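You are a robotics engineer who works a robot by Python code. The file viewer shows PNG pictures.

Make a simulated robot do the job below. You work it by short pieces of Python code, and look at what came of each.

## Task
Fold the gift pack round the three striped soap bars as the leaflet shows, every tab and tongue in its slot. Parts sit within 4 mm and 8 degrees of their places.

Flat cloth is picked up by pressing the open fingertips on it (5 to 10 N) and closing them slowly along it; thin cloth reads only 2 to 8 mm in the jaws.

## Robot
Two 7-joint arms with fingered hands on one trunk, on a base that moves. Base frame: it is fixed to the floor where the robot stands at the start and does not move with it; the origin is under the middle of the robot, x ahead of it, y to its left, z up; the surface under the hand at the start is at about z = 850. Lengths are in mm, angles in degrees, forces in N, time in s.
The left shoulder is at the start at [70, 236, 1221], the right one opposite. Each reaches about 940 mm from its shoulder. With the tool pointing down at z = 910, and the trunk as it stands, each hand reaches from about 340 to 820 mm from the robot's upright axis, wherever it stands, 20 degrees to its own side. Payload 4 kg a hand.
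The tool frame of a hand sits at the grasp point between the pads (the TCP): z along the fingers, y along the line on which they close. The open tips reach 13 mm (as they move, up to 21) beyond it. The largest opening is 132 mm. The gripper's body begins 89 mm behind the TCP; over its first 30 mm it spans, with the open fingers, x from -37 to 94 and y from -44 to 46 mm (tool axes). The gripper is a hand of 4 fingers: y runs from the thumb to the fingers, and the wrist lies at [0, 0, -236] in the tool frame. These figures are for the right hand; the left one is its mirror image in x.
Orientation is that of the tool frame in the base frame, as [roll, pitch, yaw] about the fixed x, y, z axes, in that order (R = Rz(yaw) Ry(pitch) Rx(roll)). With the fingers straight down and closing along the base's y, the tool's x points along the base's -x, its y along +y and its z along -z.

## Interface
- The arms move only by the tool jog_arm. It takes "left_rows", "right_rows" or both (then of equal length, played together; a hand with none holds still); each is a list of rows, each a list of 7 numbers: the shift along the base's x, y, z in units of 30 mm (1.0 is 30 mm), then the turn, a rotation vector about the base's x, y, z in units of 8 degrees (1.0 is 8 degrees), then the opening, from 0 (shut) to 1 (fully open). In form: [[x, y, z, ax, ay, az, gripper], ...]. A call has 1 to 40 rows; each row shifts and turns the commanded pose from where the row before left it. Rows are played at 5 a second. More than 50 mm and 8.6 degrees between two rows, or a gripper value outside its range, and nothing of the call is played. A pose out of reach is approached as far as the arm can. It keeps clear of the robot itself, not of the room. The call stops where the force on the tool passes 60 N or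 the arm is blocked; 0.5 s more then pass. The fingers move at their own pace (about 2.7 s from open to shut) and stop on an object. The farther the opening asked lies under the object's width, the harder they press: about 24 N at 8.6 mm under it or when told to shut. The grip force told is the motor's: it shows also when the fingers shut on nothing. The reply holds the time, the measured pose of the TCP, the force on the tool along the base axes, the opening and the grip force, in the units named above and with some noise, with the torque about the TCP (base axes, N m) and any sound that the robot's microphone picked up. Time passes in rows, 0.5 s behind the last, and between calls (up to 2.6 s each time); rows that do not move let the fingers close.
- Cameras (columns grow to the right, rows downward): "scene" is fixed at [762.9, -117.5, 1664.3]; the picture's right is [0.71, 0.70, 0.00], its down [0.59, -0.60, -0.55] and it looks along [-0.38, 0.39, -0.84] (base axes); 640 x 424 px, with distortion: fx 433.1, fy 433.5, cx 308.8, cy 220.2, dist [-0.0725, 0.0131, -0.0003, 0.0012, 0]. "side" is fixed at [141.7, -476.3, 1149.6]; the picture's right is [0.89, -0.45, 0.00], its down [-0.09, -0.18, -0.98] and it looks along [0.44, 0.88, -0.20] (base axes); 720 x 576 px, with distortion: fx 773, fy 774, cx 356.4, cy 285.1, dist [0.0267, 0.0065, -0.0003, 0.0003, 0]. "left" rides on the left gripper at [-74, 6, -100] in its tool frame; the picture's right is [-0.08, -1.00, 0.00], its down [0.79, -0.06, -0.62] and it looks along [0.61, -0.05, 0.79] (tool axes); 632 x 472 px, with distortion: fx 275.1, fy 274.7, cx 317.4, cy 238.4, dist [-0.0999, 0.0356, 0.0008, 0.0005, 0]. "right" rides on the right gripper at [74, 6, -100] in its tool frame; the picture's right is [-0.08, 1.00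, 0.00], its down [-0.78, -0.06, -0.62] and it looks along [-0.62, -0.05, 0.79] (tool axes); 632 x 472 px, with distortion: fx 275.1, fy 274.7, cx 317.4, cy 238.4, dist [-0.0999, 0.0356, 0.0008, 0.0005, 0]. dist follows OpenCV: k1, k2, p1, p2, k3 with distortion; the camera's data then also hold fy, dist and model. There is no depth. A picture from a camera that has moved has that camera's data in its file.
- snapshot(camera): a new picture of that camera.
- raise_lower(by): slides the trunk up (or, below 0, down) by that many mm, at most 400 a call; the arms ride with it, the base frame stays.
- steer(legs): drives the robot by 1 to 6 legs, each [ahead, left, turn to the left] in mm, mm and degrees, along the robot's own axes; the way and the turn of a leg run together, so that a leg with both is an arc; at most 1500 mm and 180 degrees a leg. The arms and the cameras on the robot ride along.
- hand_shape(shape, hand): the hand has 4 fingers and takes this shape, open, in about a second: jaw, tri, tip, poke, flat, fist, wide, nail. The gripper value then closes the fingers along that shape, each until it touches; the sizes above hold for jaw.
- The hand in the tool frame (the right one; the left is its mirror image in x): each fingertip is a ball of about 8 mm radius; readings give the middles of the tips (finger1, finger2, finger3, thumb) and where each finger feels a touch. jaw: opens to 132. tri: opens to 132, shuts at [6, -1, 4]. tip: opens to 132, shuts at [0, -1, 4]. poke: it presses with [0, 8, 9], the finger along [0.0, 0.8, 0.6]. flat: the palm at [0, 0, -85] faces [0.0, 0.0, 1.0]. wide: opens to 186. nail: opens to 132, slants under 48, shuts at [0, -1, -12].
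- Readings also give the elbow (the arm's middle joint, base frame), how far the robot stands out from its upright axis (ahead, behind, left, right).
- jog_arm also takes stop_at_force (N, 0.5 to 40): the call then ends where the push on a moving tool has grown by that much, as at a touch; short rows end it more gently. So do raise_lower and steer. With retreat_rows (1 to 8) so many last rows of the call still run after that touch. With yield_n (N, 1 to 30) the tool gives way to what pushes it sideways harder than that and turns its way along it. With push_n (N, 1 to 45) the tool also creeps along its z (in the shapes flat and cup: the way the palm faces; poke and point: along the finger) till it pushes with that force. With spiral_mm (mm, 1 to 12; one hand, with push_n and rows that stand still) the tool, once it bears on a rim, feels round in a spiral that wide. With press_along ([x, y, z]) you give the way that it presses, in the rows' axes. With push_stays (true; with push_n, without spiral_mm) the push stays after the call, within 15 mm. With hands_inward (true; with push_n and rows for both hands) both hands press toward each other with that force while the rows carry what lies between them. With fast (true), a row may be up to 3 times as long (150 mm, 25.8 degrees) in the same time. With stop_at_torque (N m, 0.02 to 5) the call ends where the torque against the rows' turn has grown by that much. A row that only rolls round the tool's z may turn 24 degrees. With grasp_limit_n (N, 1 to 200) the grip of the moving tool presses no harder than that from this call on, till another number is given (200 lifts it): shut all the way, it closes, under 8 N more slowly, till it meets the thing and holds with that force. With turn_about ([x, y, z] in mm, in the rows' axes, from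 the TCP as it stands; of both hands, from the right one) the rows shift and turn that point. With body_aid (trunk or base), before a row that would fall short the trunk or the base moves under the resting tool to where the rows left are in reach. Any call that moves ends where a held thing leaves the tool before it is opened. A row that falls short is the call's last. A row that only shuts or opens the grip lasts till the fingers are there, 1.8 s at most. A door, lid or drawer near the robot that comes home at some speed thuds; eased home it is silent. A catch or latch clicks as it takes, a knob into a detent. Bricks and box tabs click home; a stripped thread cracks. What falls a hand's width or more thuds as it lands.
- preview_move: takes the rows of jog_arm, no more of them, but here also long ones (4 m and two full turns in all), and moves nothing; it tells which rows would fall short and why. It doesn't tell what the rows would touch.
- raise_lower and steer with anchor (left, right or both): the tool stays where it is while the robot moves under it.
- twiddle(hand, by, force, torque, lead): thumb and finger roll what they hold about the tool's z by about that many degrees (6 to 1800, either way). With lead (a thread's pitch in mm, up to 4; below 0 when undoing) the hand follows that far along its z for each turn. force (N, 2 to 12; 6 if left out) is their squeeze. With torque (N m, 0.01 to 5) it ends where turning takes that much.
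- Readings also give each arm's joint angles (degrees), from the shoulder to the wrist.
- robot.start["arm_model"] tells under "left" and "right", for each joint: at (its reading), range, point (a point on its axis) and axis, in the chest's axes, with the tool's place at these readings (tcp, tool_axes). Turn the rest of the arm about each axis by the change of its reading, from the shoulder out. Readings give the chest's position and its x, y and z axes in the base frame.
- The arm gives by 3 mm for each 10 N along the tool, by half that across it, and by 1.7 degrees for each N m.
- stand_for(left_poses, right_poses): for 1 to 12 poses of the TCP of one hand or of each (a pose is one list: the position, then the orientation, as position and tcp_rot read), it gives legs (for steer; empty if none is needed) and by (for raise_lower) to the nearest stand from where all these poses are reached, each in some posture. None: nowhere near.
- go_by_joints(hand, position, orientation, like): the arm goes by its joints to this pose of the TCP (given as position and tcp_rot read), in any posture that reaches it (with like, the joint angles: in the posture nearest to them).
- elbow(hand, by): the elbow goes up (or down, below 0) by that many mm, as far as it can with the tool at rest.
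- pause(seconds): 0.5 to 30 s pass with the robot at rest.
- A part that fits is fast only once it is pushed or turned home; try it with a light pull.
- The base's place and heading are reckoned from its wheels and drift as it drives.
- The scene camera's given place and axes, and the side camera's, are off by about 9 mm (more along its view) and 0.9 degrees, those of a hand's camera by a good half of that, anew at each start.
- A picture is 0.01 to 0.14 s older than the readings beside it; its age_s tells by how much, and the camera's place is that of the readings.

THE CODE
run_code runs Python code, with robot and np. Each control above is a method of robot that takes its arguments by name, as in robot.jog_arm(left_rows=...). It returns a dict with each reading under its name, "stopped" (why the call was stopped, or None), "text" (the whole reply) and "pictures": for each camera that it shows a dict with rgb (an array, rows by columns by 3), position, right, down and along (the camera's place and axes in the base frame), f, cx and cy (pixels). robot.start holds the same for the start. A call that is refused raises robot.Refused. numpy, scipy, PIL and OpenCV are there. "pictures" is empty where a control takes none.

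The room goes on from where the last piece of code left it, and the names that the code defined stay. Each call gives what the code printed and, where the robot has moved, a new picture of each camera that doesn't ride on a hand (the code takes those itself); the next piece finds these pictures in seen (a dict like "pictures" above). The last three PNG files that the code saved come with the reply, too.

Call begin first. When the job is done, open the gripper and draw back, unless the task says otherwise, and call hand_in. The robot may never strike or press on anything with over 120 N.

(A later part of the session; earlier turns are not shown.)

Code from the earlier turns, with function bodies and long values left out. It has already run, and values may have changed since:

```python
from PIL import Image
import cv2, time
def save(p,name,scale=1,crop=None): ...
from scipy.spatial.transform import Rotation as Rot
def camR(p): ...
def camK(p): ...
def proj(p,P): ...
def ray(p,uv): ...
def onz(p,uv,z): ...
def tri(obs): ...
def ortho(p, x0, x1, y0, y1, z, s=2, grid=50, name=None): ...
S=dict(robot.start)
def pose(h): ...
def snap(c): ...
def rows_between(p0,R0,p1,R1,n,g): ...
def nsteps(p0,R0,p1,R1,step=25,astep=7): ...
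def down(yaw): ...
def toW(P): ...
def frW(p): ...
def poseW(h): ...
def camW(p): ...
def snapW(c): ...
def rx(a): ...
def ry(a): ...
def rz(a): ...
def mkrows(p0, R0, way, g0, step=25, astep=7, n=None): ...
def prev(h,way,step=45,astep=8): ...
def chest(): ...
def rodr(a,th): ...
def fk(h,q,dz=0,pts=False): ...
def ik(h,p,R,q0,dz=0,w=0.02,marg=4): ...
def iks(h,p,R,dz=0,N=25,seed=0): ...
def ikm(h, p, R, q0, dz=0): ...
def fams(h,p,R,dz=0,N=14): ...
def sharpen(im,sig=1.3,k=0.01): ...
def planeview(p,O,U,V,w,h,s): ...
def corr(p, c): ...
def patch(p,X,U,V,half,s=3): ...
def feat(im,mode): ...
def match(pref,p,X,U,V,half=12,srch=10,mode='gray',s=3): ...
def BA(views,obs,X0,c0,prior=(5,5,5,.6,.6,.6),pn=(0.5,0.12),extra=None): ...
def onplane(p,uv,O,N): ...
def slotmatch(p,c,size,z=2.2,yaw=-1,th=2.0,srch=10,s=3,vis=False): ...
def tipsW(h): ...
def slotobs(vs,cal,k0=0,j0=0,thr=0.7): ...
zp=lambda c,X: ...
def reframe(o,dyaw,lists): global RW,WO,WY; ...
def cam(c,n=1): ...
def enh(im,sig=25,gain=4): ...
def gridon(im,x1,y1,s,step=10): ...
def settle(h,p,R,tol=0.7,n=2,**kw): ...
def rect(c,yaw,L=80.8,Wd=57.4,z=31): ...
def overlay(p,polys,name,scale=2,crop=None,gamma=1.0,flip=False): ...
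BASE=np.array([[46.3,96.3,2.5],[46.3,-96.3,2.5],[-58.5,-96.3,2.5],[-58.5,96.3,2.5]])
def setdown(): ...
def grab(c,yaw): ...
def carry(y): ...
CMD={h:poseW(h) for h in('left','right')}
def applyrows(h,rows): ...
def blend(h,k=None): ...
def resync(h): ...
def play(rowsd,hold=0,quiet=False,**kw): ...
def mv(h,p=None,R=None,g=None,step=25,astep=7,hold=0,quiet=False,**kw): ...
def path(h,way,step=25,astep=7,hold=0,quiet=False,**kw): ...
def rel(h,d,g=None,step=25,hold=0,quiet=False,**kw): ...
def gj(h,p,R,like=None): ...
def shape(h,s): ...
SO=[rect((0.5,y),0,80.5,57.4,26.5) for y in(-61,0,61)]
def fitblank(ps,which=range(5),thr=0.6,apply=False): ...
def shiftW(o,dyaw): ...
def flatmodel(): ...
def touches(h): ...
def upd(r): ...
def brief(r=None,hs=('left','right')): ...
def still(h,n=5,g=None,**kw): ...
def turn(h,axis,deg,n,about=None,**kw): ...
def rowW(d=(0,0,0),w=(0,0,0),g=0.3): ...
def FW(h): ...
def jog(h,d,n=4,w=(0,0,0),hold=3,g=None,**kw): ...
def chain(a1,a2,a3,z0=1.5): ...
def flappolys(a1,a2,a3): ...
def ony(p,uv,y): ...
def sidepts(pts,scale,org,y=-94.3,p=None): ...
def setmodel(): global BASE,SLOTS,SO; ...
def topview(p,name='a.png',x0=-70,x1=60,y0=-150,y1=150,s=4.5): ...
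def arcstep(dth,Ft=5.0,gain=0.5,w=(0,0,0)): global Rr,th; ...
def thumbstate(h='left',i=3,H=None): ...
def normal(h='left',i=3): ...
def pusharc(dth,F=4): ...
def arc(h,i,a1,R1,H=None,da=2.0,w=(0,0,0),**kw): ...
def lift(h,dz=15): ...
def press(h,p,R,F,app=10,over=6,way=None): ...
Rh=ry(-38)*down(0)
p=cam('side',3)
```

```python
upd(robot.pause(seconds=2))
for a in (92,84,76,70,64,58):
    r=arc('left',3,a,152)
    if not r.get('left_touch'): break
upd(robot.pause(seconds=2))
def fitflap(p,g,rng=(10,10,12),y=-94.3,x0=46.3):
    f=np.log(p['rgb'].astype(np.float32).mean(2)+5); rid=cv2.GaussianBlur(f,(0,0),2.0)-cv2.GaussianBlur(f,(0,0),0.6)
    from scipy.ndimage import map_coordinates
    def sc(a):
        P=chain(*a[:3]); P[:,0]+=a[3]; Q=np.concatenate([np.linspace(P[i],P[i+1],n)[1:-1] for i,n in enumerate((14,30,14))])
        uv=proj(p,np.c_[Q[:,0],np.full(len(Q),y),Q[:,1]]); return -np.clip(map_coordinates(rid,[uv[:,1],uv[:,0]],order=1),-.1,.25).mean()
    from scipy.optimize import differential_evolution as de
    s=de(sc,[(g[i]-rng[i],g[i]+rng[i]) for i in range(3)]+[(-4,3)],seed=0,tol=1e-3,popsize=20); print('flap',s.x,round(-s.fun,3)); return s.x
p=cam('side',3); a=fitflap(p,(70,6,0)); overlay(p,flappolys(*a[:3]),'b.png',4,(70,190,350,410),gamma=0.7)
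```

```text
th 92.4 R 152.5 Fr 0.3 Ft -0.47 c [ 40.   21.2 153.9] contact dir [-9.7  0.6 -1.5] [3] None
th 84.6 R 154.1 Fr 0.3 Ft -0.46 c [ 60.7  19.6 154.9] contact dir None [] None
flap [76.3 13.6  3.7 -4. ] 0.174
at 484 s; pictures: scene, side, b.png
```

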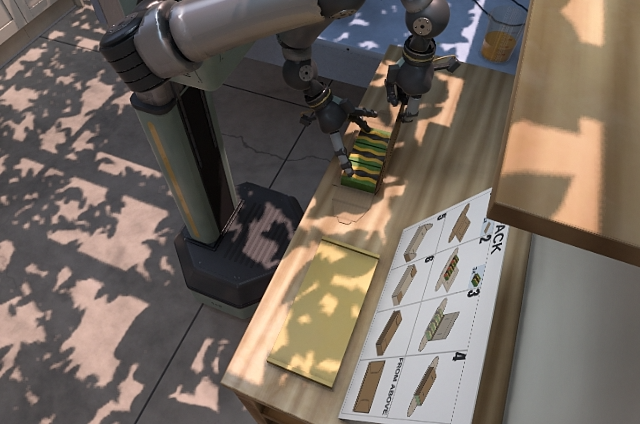

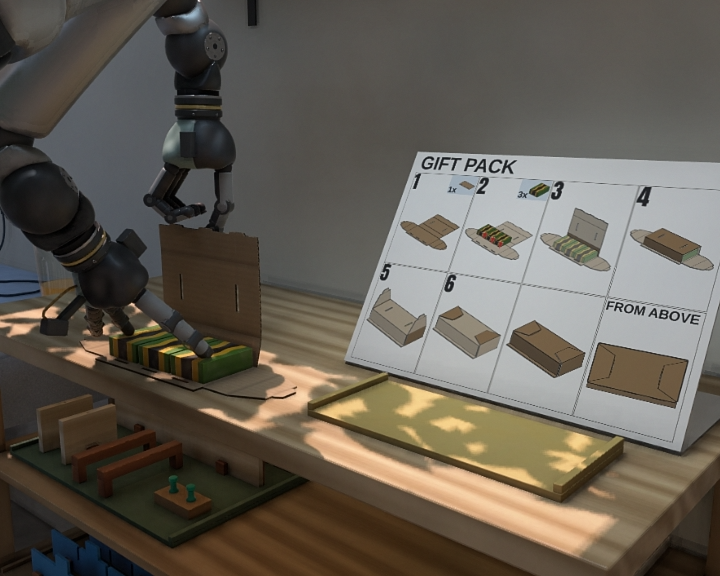

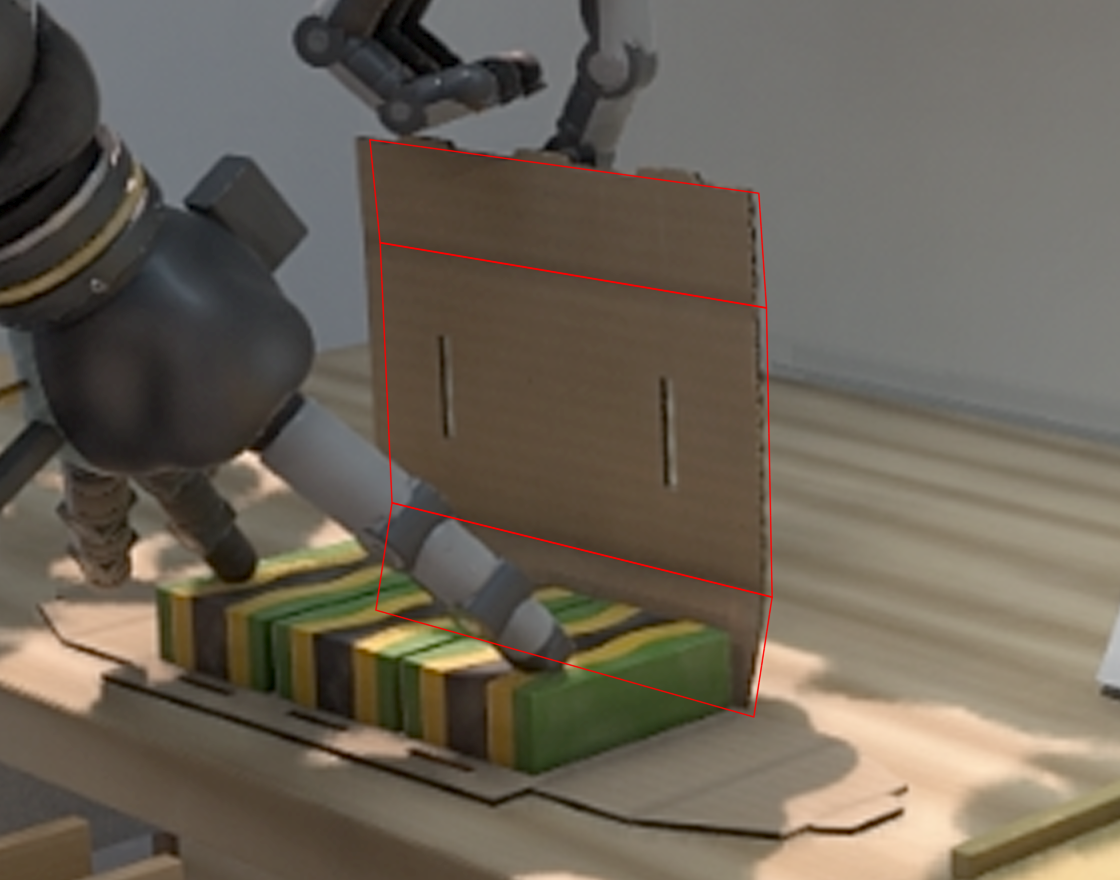

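```python
mv('left',(95,40,185),None,step=8,hold=3)
p=cam('side',3); a=fitflap(p,(72,10,0)); FA=a
def keyR(d,pitch=0,yaw=0):
    y=np.array([np.cos(np.radians(d)),0,np.sin(np.radians(d))]); z=np.array([0,-1.,0])
    return rz(yaw)*rx(pitch)*Rot.from_matrix(np.c_[np.cross(y,z),y,z])
print(keyR(90,15).as_matrix()[:,2],keyR(90,0,15).as_matrix()[:,2])
for d in (45,125):
  for pt,yw in((0,0),(15,0),(15,10)):
    q,e,m=ikm('left',np.array([45,91,135.]),keyR(d,pt,yw),S['left_joint angles']); print(d,pt,yw,q,round(e,2),round(m))
prev('left',[((70,200,200),rx(-45)*down(0),None),((50,150,140),keyR(45,10),None),((45,91,135),keyR(125,10),None)])
```

```text
L [ 94.7  39.7 184.7] z [  -1    0 -100] y [-51  86   1] meanF [ 0.2 -0.3  0.2] gap 0.0 gf 0.1 q [ 129    8 -124   93  -61   37  -64]
flap [63.5 10.4  1.8 -4. ] 0.204
[ 0.  -1.  -0.3] [ 0.3 -1.   0. ]
45 0 0 [ 108.7    3.  -146.5  143.5  -83.5 -114.5  -96.7] 174.8 1
45 15 0 [ 106.4    3.5 -146.5  143.5  -83.5 -114.  -105.1] 170.63 1
45 15 10 [ 106.4    5.4 -146.5  143.5  -83.5 -113.  -103.7] 141.07 1
125 0 0 [ 53.9  63.4 -82.  105.1  -3.8  47.   23.1] 0.0 39
125 15 0 [ 70.   65.9 -90.8 110.9 -16.3  36.8  23.9] 0.0 33
125 15 10 [ 64.9  70.2 -88.3 118.5 -10.6  24.6  27.1] 0.0 26
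PREVIEW 35 rows: left hand would fall short: row 16, 17, 18, 19, 20, 21, 22, 23, 24, 25, 26, 27, 28, 29, 30, 31, 32, 33, 34, 35 (row 16: joint 3, 7 at its end (1 is at the shoulder); short by 4.0 mm and 8.0 degrees; another posture of the arm reaches the last pose; with body_aid the robot looks for a place from which the rows are in reach)
left fingertips at the last pose, as now bent (base frame): [[340.0, 588.0, 988.0], [358.0, 594.0, 1001.0], [376.0, 599.0, 1014.0], [378.0, 565.0, 986.0]]
at 486 s; pictures: scene, side
```

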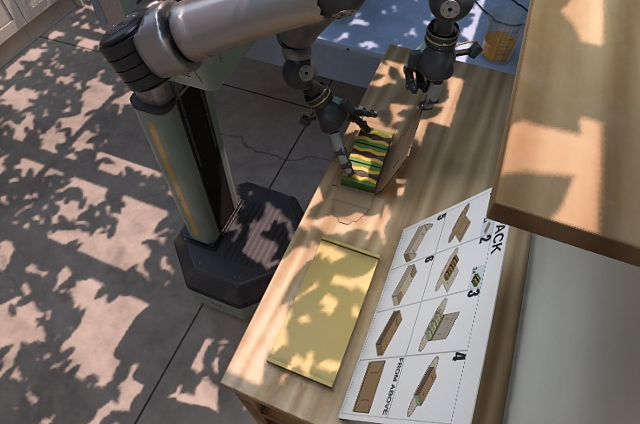

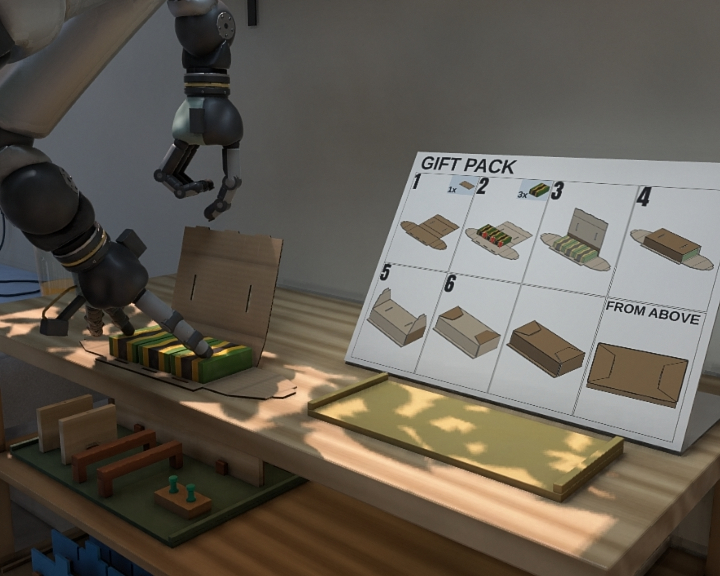

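```python
w=[((70,170,220),down(100),None),((70,200,220),down(180),None),((80,200,170),keyR(90,30),None),((85,150,130),keyR(45,0),None)]
prev('left',w+[((85,93,130),keyR(35),None),((65,93,105),keyR(108),None)])
path('left',w[:2],quiet=True)
shape('left','tip')
path('left',[(a,b,0.2) for a,b,c in w[2:]],hold=3); print(S['left_fingertips'])
p=cam('left',2); overlay(p,flappolys(63.5,10.4,2)+list(tipsW('left')),'a.png',gamma=0.7)
```

```text
PREVIEW 36 rows: every row is in reach
left fingertips at the last pose, as now bent (base frame): [[358.0, 598.0, 959.0], [378.0, 607.0, 966.0], [398.0, 616.0, 974.0], [396.0, 575.0, 956.0]]
L [ 84.4 149.9 130. ] z [  -1 -100    0] y [71  0 71] meanF [-0.   0.1 -0. ] gap 27.5 gf 0.0 q [ 67  63 -99  94   9  58 112]
[[-21.7, 98.5, -8.6], [0.0, 21.3, 4.9], [23.0, 99.6, -8.4], [0.2, -22.9, 3.5]]
at 497 s; pictures: scene, side, a.png
```

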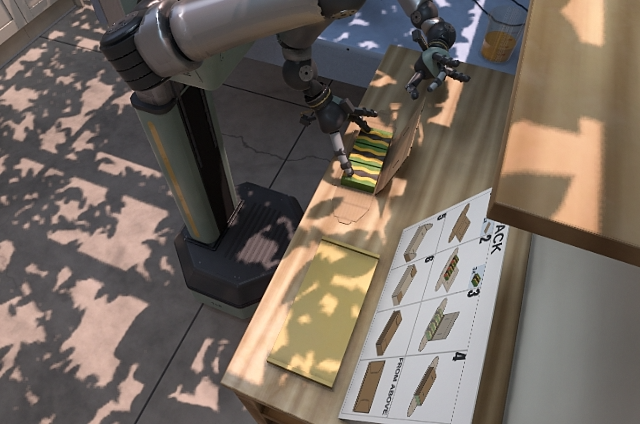

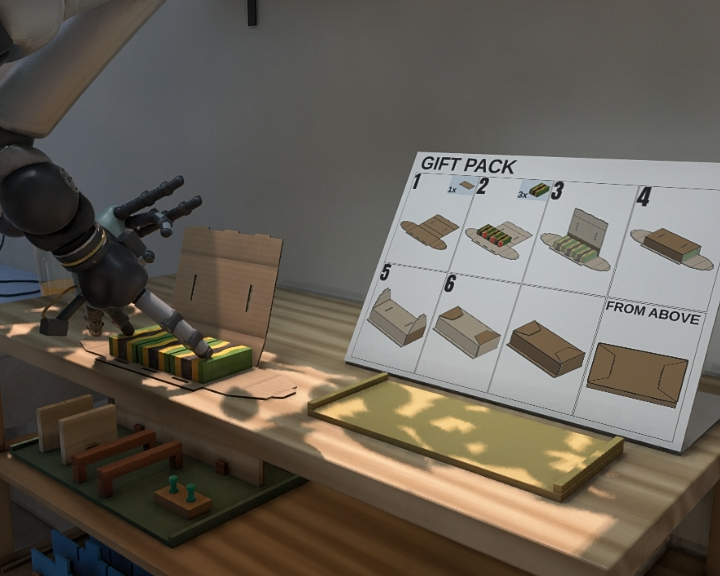

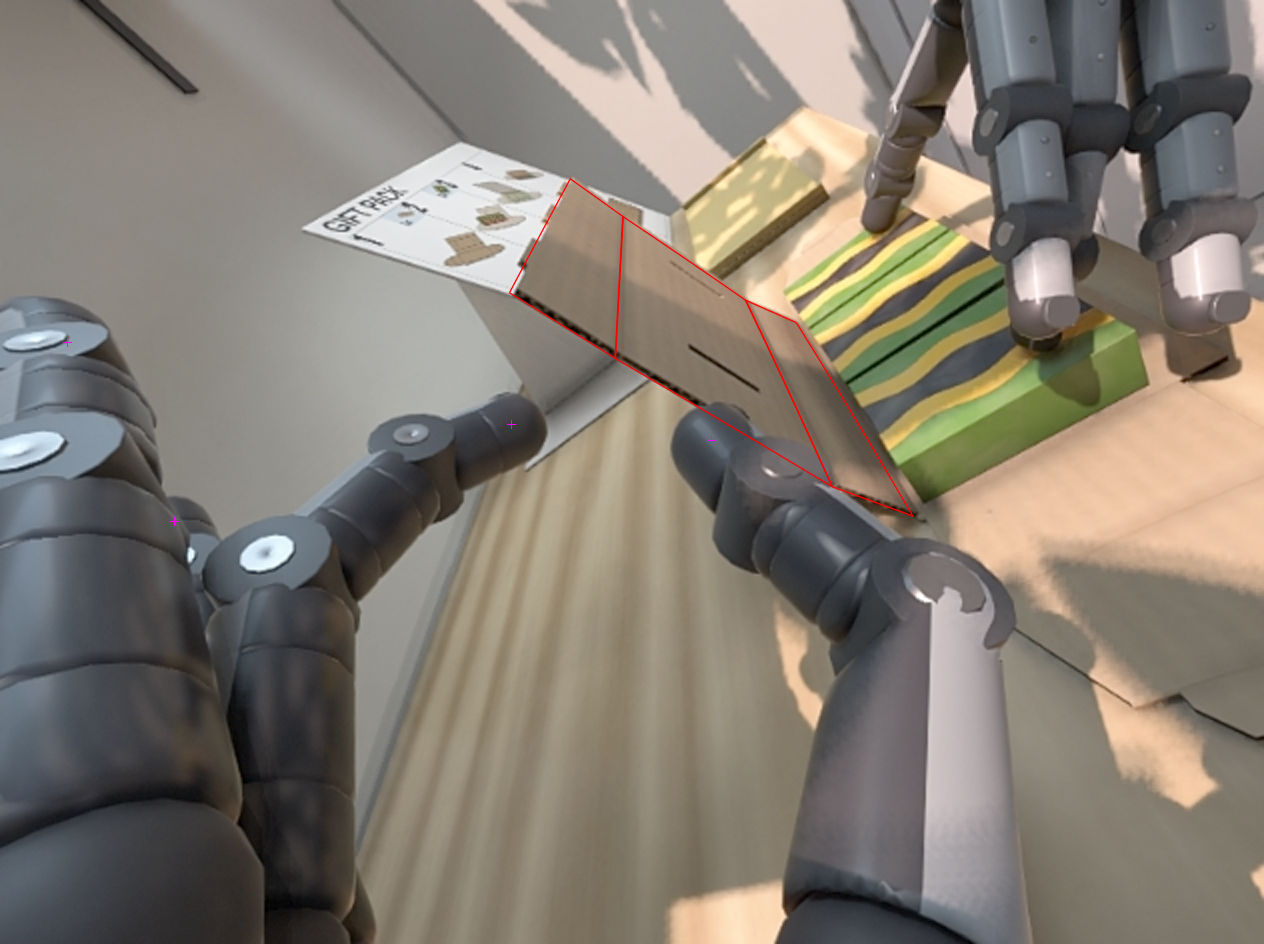

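```python
P_=chain(63.5,10.4,2); C3=P_[2]+[-1.5,0]; lam=74.0
def keypose(psi,r=28,clear=0,D=44.2,C=None,lam_=None,y=92.5):
    C=C3 if C is None else C; l=np.radians(lam if lam_ is None else lam_); ea=np.array([np.cos(l),np.sin(l)]); eb=np.array([np.sin(l),-np.cos(l)])
    s,c=np.sin(np.radians(psi)),np.cos(np.radians(psi))
    B=np.array([r*c+8.8*s,-r*s+8.8*c]); Ab=-9.9-clear; Aa=B[0]-np.sqrt(D*D-(B[1]-Ab)**2)
    Bw=C+B[0]*ea+B[1]*eb; Aw=C+Aa*ea+Ab*eb; u=(Bw-Aw)/D; T_=Aw+u*22.9
    return np.array([T_[0],y,T_[1]]),keyR(np.degrees(np.arctan2(u[1],u[0])))
p0,R0=keypose(-10,27,4)
mv('left',p0+[0,25,0],R0,quiet=True)
r=mv('left',p0,R0,step=4,stop_at_force=2)
if not r['stopped']:
    for ps in ([0,10,20],[30,40,50]):
        r=path('left',[keypose(x,clear=-1)+(None,) for x in ps],step=2,astep=2,hold=4)
p=cam('left',2); overlay(p,list(tipsW('left')),'a.png',gamma=0.7)
p=cam('side',3); overlay(p,flappolys(63.5,10.4,50),'b.png',4,(70,190,350,410),gamma=0.7)
```

```text
L [ 90.7  92.7 131.4] z [   0 -100    0] y [81  0 58] F [ 0.6 -0.5  0.4] gap 27.5 gf 0.1 q [ 66  58 -96  96   6  50 119]
L [ 84.7  92.3 133.1] z [   0 -100    0] y [44  0 90] meanF [-1.7 -0.6 -0.3] gap 27.0 gf 0.0 q [  70   59 -102   98   11   49   94]
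    touch tool [None, [-5.2, 19.0, 4.9], None, [6.6, -21.6, 1.1]] W [None, [88.4, 87.3, 152.4], None, [81.0, 91.3, 110.8]]
L [ 76.   92.2 131.9] z [   0 -100    0] y [13  0 99] meanF [-2.3 -1.3  0.9] gap 25.9 gf 0.0 q [  73   59 -108   99   15   48   76]
    touch tool [None, [-5.0, 16.8, 5.0], None, [7.0, -25.9, -0.8]] W [None, [73.2, 87.3, 149.2], None, [79.6, 93.0, 105.3]]
at 507 s; pictures: scene, side, a.png, b.png
```

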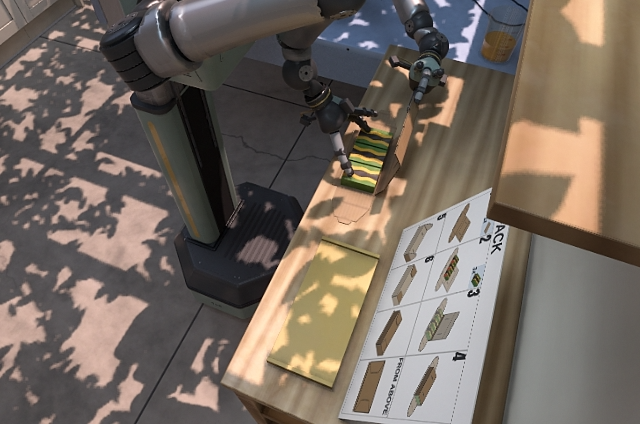

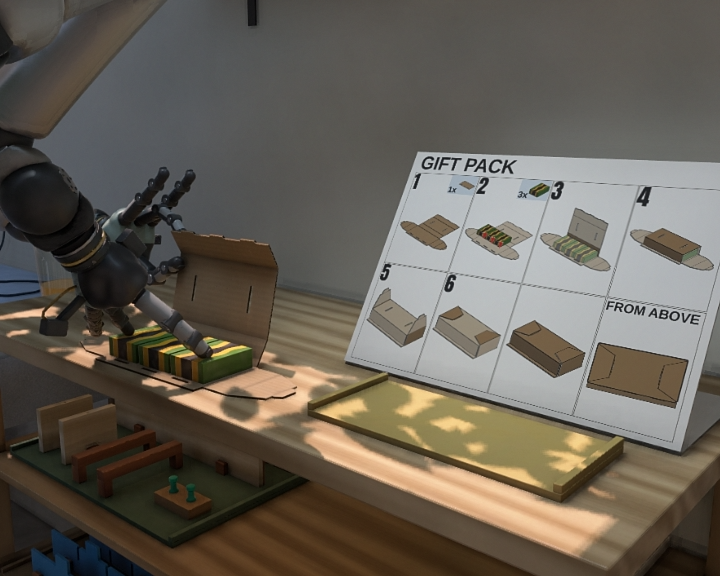

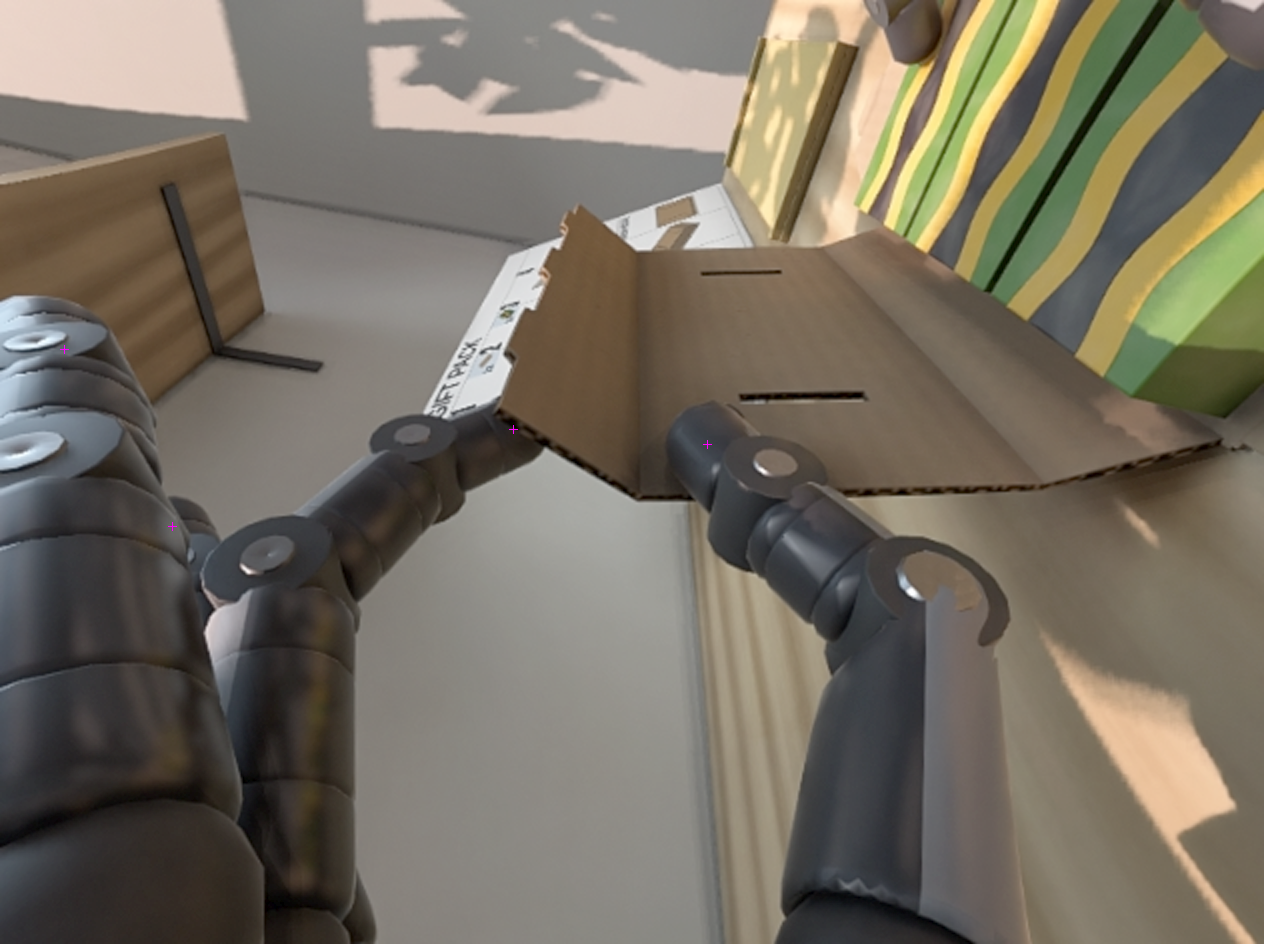

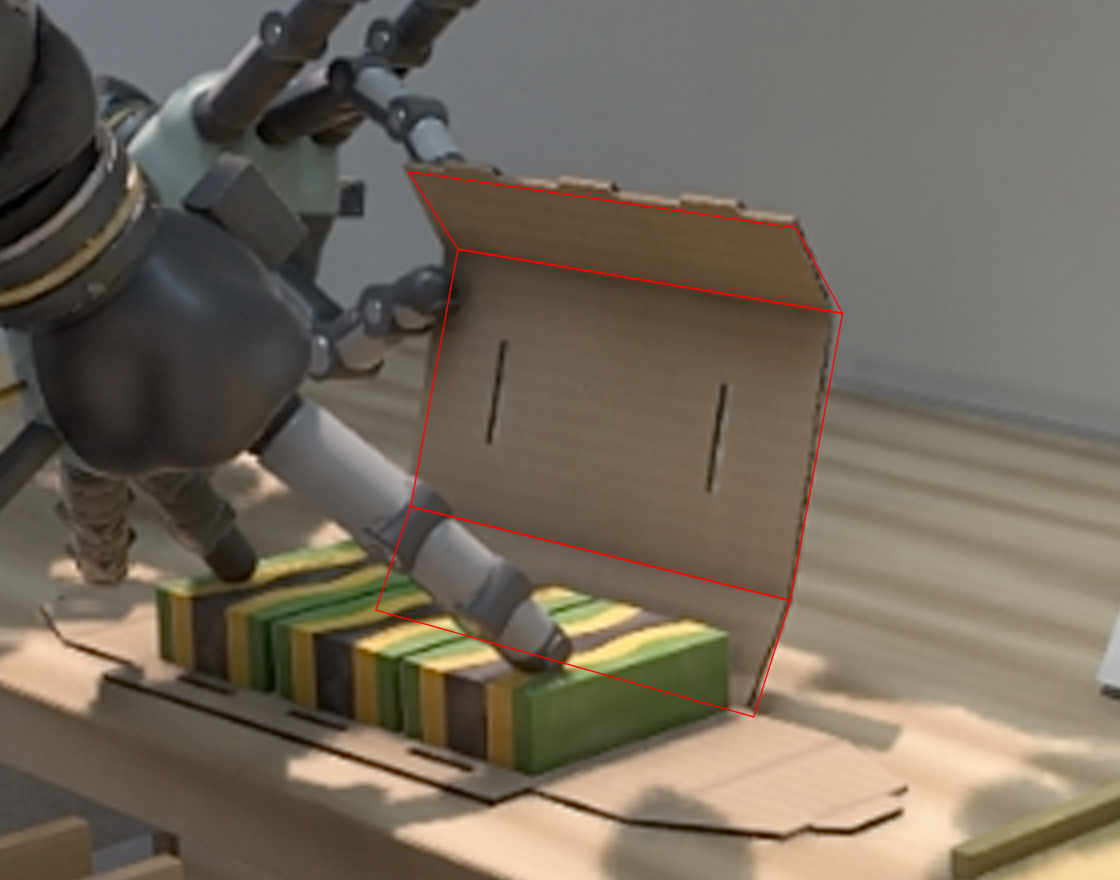

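```python
C3=C3+[-1.0,0.5]
for ps in ([60,70,80],[90,100],[110,120]):
    r=path('left',[keypose(x,r=27,clear=-0.5,y=91)+(None,) for x in ps],step=2,astep=2,hold=4)
    if not r.get('left_touch') or r['left_touch'][1] is None: break
p=cam('left',2); overlay(p,list(tipsW('left')),'a.png',gamma=0.7)
p=cam('side',3); a=fitflap(p,(62,14,110),(10,12,20)); overlay(p,flappolys(*a[:3]),'b.png',4,(70,190,350,410),gamma=0.7)
```

```text
L [ 68.4  91.5 125.2] z [   0 -100    0] y [ -8   0 100] meanF [-0.8  1.2  6.9] gap 27.6 gf 0.1 q [  73   59 -110  100   16   48   64]
    touch tool [None, [-4.5, 16.8, 5.1], None, [6.6, -29.4, -2.8]] W [None, [62.5, 86.4, 141.6], None, [77.4, 94.2, 96.5]]
L [ 64.8  90.8 118.7] z [   0 -100    0] y [-16   0  99] meanF [-0.9  1.1  6.3] gap 27.3 gf 0.0 q [  72   59 -110  100   18   48   59]
    touch tool [None, [-4.0, 16.5, 5.2], None, [8.0, -29.1, -2.8]] W [None, [58.2, 85.6, 134.4], None, [77.4, 93.5, 91.3]]
L [ 63.4  91.1 107.5] z [   0 -100    0] y [-16   0  99] meanF [0.5 0.5 4.8] gap 26.8 gf 0.1 q [  72   58 -111   99   18   48   58]
    touch tool [None, [-0.8, 16.0, 5.5], None, None] W [None, [60.0, 85.6, 123.2], None, None]
flap [ 55.5  26.  105.5   1.7] 0.125
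at 515 s; pictures: scene, side, a.png, b.png
```

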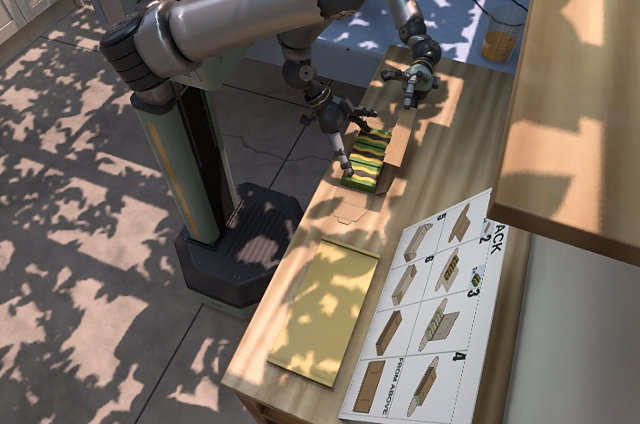

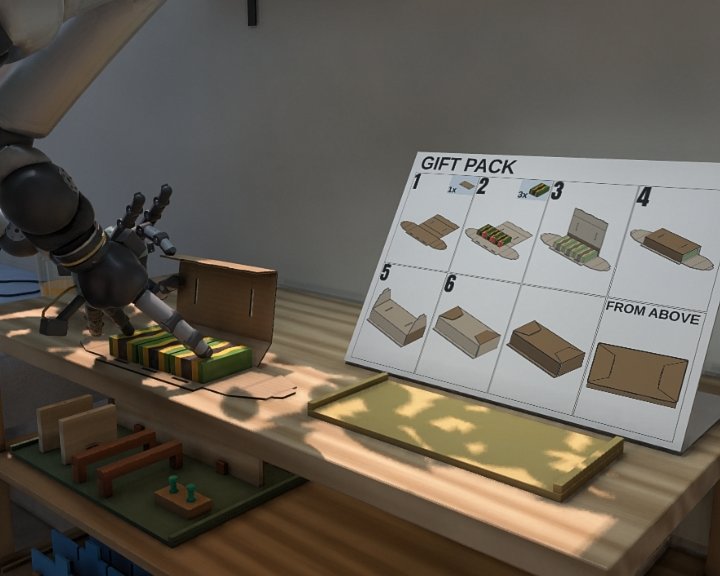

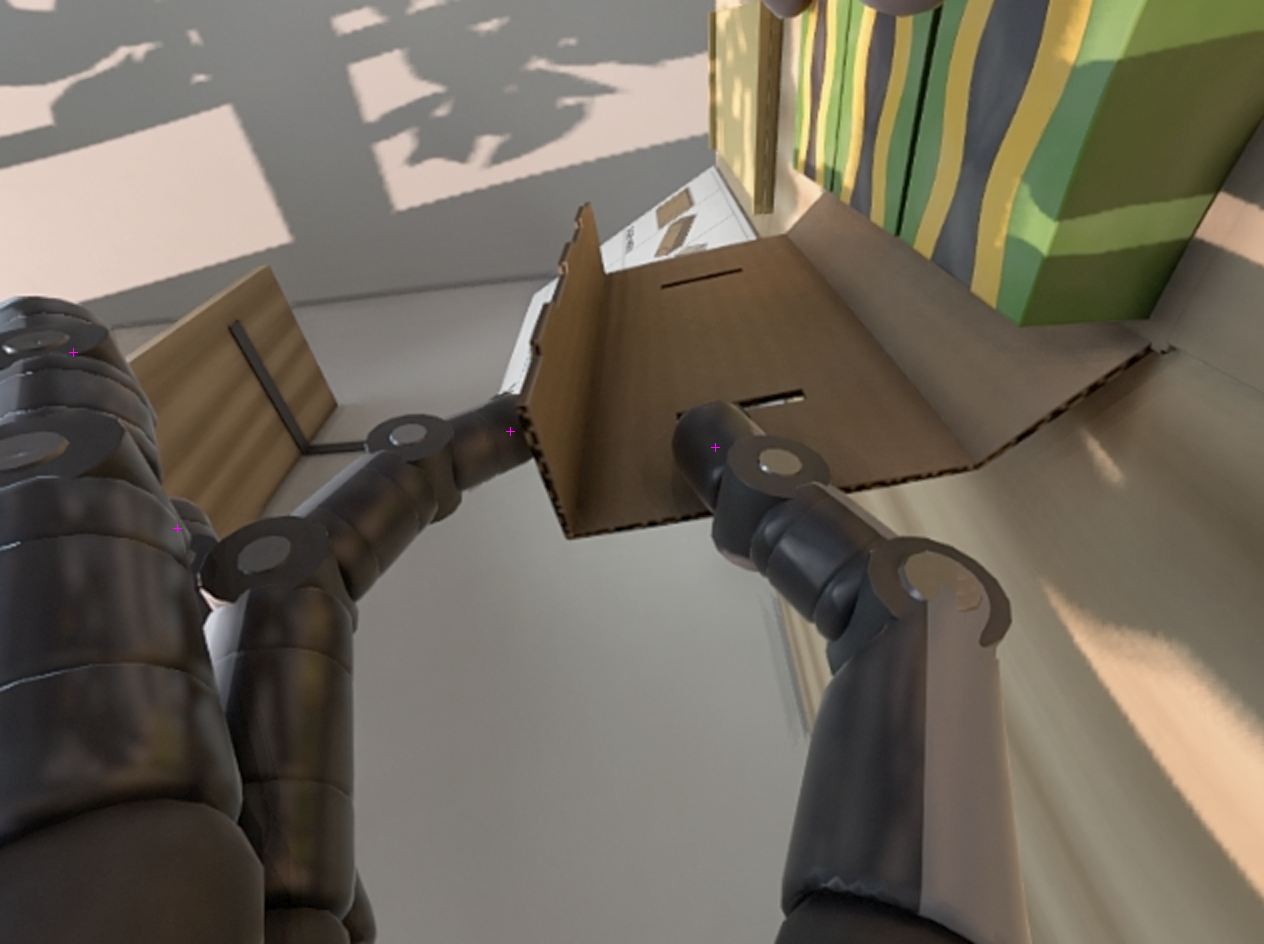

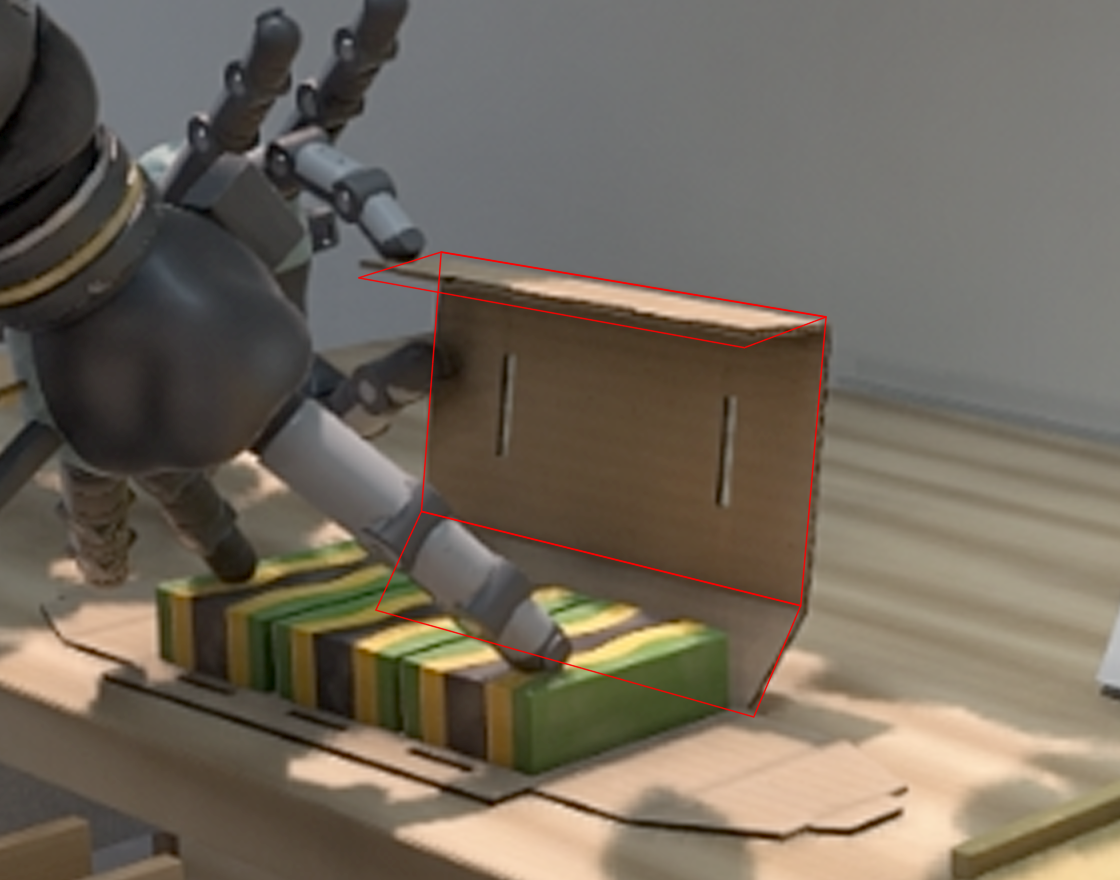

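```python
def edgepts(p,pts,scale=2,y=94.3):
    Q=ony(p,np.array(pts,float)/scale-.5+.5/scale,y)[:,[0,2]]; d=np.diff(Q,axis=0); A=np.degrees(np.unwrap(np.arctan2(d[:,1],d[:,0])))
    print(Q.round(1).tolist(),'len',np.linalg.norm(d,axis=1),'abs',A,'rel',np.diff(np.r_[0,A])); return Q
p=cam('left'); edgepts(p,[(1160,348),(975,467),(569,538),(522,408)])
def sideview(p,y,name,x0=-70,x1=140,z0=-10,z1=170,s=5,polys=(),gamma=0.7):
    im=planeview(p,np.array([x0,y,z1]),np.array([1.,0,0]),np.array([0,0,-1.]),x1-x0,z1-z0,s); im=np.clip((im/255.)**gamma*255,0,255).astype(np.uint8)
    for x in range(int(np.ceil(x0/10))*10,x1,10):
        for z in range(int(np.ceil(z0/10))*10,z1,10): cv2.circle(im,(int((x-x0)*s),int((z1-z)*s)),1,(0,0,255),-1)
        if x%20==0: cv2.putText(im,str(x),(int((x-x0)*s)-10,14),0,0.45,(255,0,0),1)
    for z in range(int(np.ceil(z0/20))*20,z1,20): cv2.putText(im,str(z),(2,int((z1-z)*s)+4),0,0.45,(255,0,0),1)
    for P in polys: cv2.polylines(im,[np.round((np.c_[(P[:,0]-x0)*s,(z1-P[:,1])*s]-.5)*16).astype(np.int32)],False,(255,0,0),1,cv2.LINE_AA,4)
    Image.fromarray(im).save(name)
for i in range(2):
    r=jog('left',(0,0,9),n=5)
p=cam('left',2); sideview(p,94.3,'a.png')
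```

```text
[[46.0, -1.5], [72.6, 27.3], [85.6, 119.4], [49.3, 122.8]] len [39.2 93.  36.5] abs [ 47.2  81.9 174.6] rel [47.2 34.7 92.7]
L [ 61.3  91.1 115. ] z [   0 -100    0] y [-15   0  99] meanF [0.1 0.3 2.3] gap 25.9 gf 0.0 q [  72   59 -110  100   17   48   59]
    touch tool [None, [-2.6, 14.8, 5.3], None, None] W [None, [56.5, 85.8, 129.3], None, None]
L [ 61.2  91.5 123.9] z [   0 -100    0] y [-15   0  99] meanF [-0.6  0.1  0.3] gap 25.5 gf 0.1 q [  73   60 -110  101   16   47   59]
    touch tool [None, [-4.3, 15.1, 6.7], None, [9.6, -28.6, -2.8]] W [None, [54.7, 84.8, 138.2], None, [75.0, 94.3, 97.1]]
at 519 s; pictures: scene, side, a.png
```

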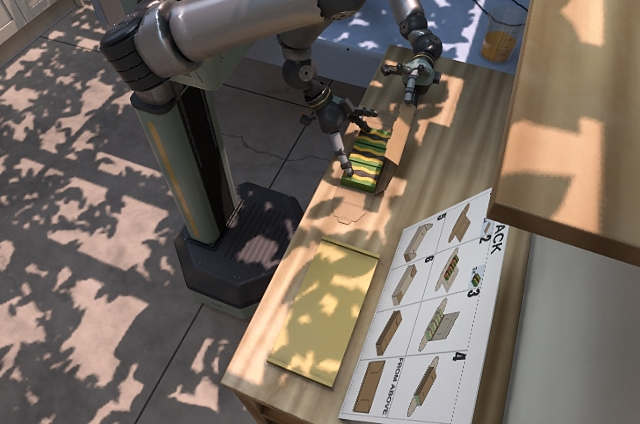

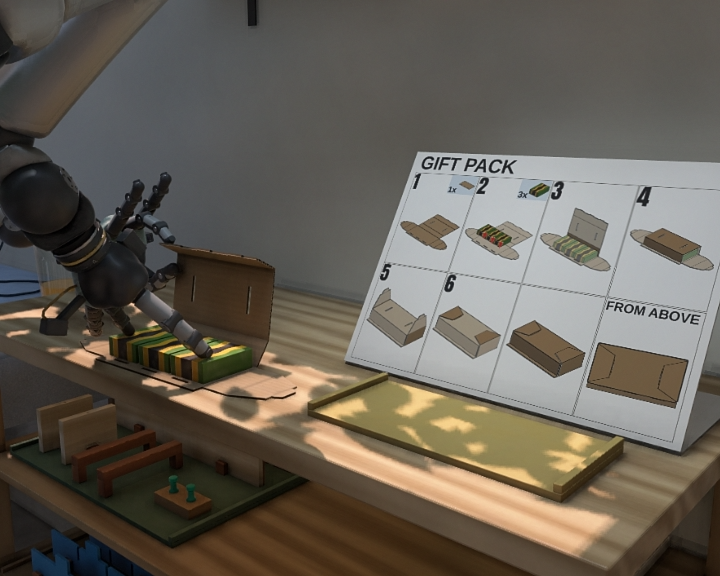

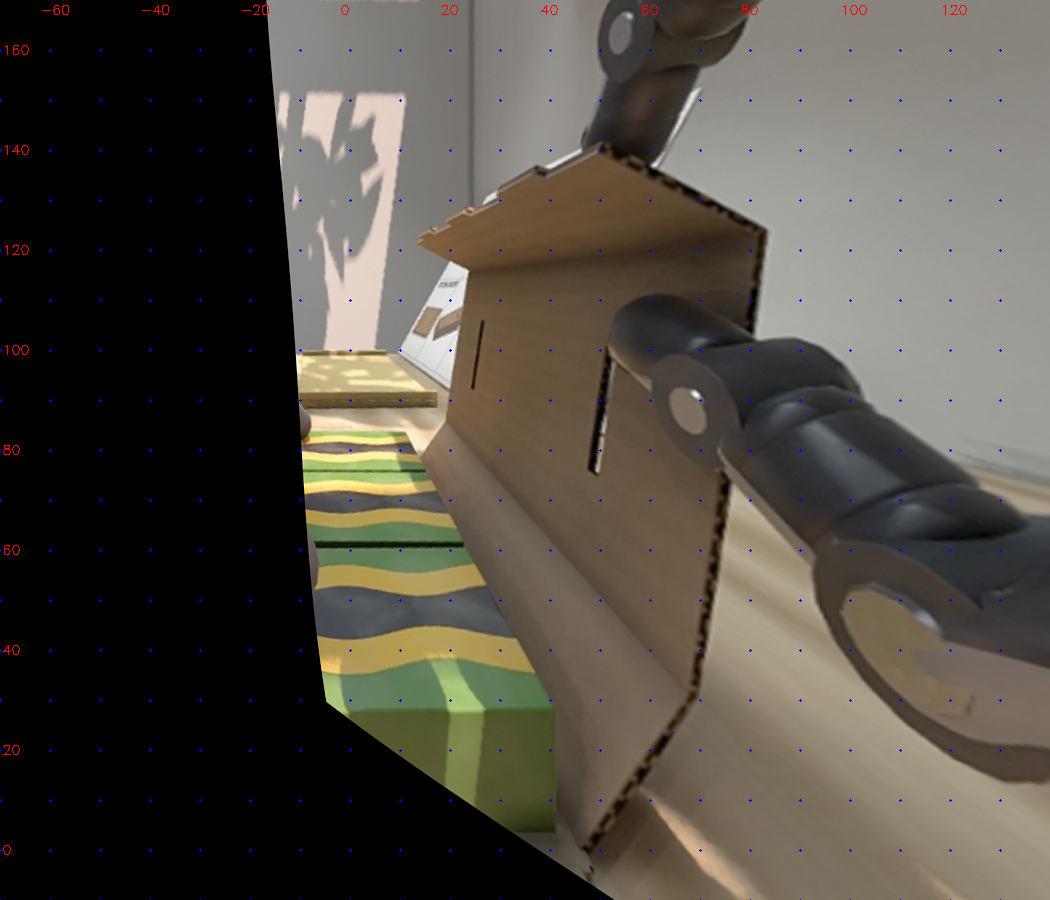

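```python
jog('left',(-2,0,6),quiet=True); jog('left',(-3.5,0,0),quiet=True); print(tipsW('left')[1])
def goto_tip(h,i,target,n=None,w=(0,0,0),**kw):
    p,R=CMD[h]; c=p+R.apply(np.array(S[h+'_fingertips'][i],float)); d=np.array([c[k] if target[k] is None else target[k] for k in range(3)])-c
    return jog(h,d,n=n or max(2,int(np.linalg.norm(d)/2)),w=w,**kw)
for t in [(51,None,140),(50,None,128),(50,None,120)]:
    r=goto_tip('left',1,t); print(tipsW('left')[1])
p=cam('left',2); sideview(p,94.3,'a.png',x0=-10)
```

```text
[ 53.   85.6 150.5]
L [ 54.7  91.9 119.2] z [   0 -100    0] y [-15   0  99] meanF [ 0.2 -0.2  2.4] gap 27.2 gf 0.0 q [  73   60 -112  102   17   47   58]
    touch tool [None, [-1.7, 16.0, 5.6], None, None] W [None, [50.6, 86.3, 134.8], None, None]
[ 50.9  86.6 140.6]
L [ 52.9  90.7 108. ] z [   0 -100    0] y [-15   0  99] meanF [ 0.3 -0.3  3.9] gap 28.3 gf 0.0 q [  71   59 -112  100   18   48   58]
    touch tool [None, [-0.5, 14.4, 5.8], None, None] W [None, [50.2, 85.0, 122.2], None, None]
[ 49.4  85.3 129.3]
L [ 54.1  91.9 100.4] z [   0 -100    0] y [-15   0  99] meanF [ 0.2 -0.3  4.7] gap 26.1 gf 0.1 q [  70   58 -112   99   19   48   57]
    touch tool [None, [1.0, 16.0, 6.4], None, None] W [None, [52.6, 85.6, 116.4], None, None]
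[ 50.7  86.4 120.9]
at 528 s; pictures: scene, side, a.png
```

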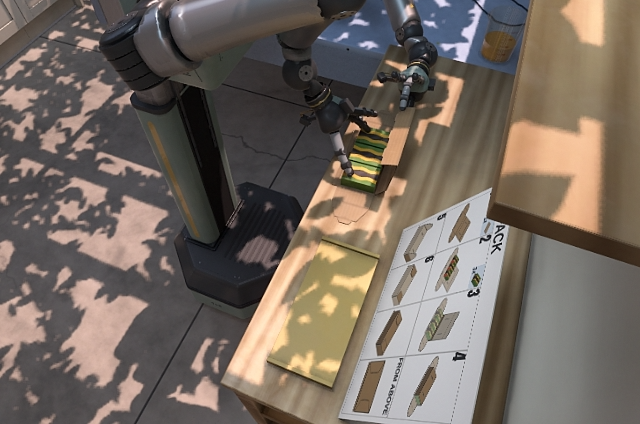

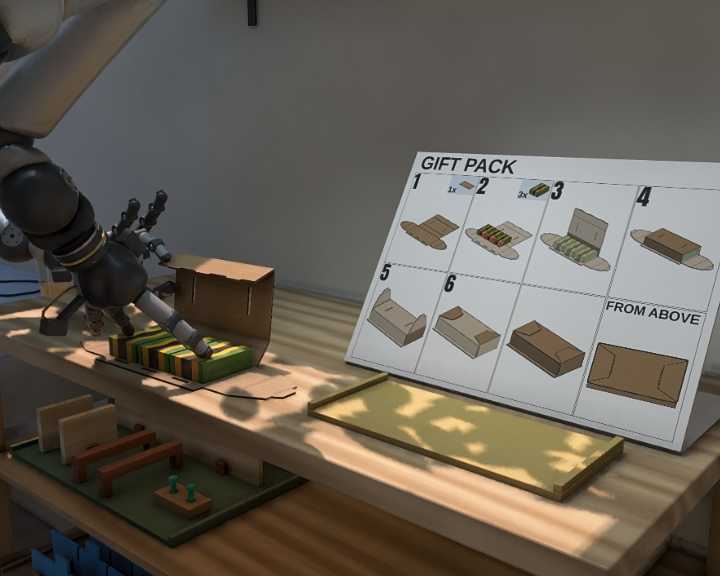

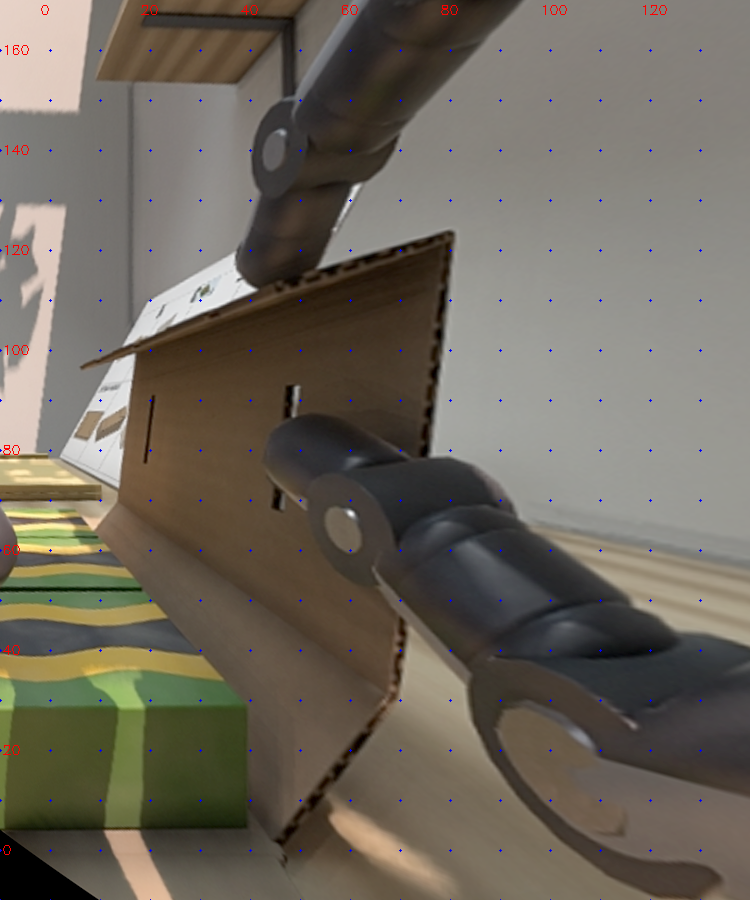

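```python
jog('left',(-2,0,22),n=10); jog('left',(-2,0,10),n=4)
jog('left',(0,40,0),n=6,quiet=True)
mv('left',(70,160,85),keyR(90),g=1.0,hold=8)
p=cam('left',2); sideview(p,94.3,'a.png',x0=-20)
```

```text
L [ 51.2  91.5 120. ] z [   0 -100    0] y [-15   0  99] meanF [ 0.3 -0.1  0.1] gap 27.6 gf 0.2 q [  72   60 -111  103   16   47   58]
L [ 50.2  90.4 131.2] z [   0 -100    0] y [-15   0  99] meanF [-0.1  0.2  0. ] gap 27.6 gf 0.0 q [  73   61 -111  104   16   46   58]
L [ 70.2 160.5  84.6] z [   0 -100   -1] y [ -1  -1 100] meanF [0.1 0.  0.1] gap 131.9 gf 0.2 q [  69   62 -110   91   20   59   68]
at 538 s; pictures: scene, side, a.png
```

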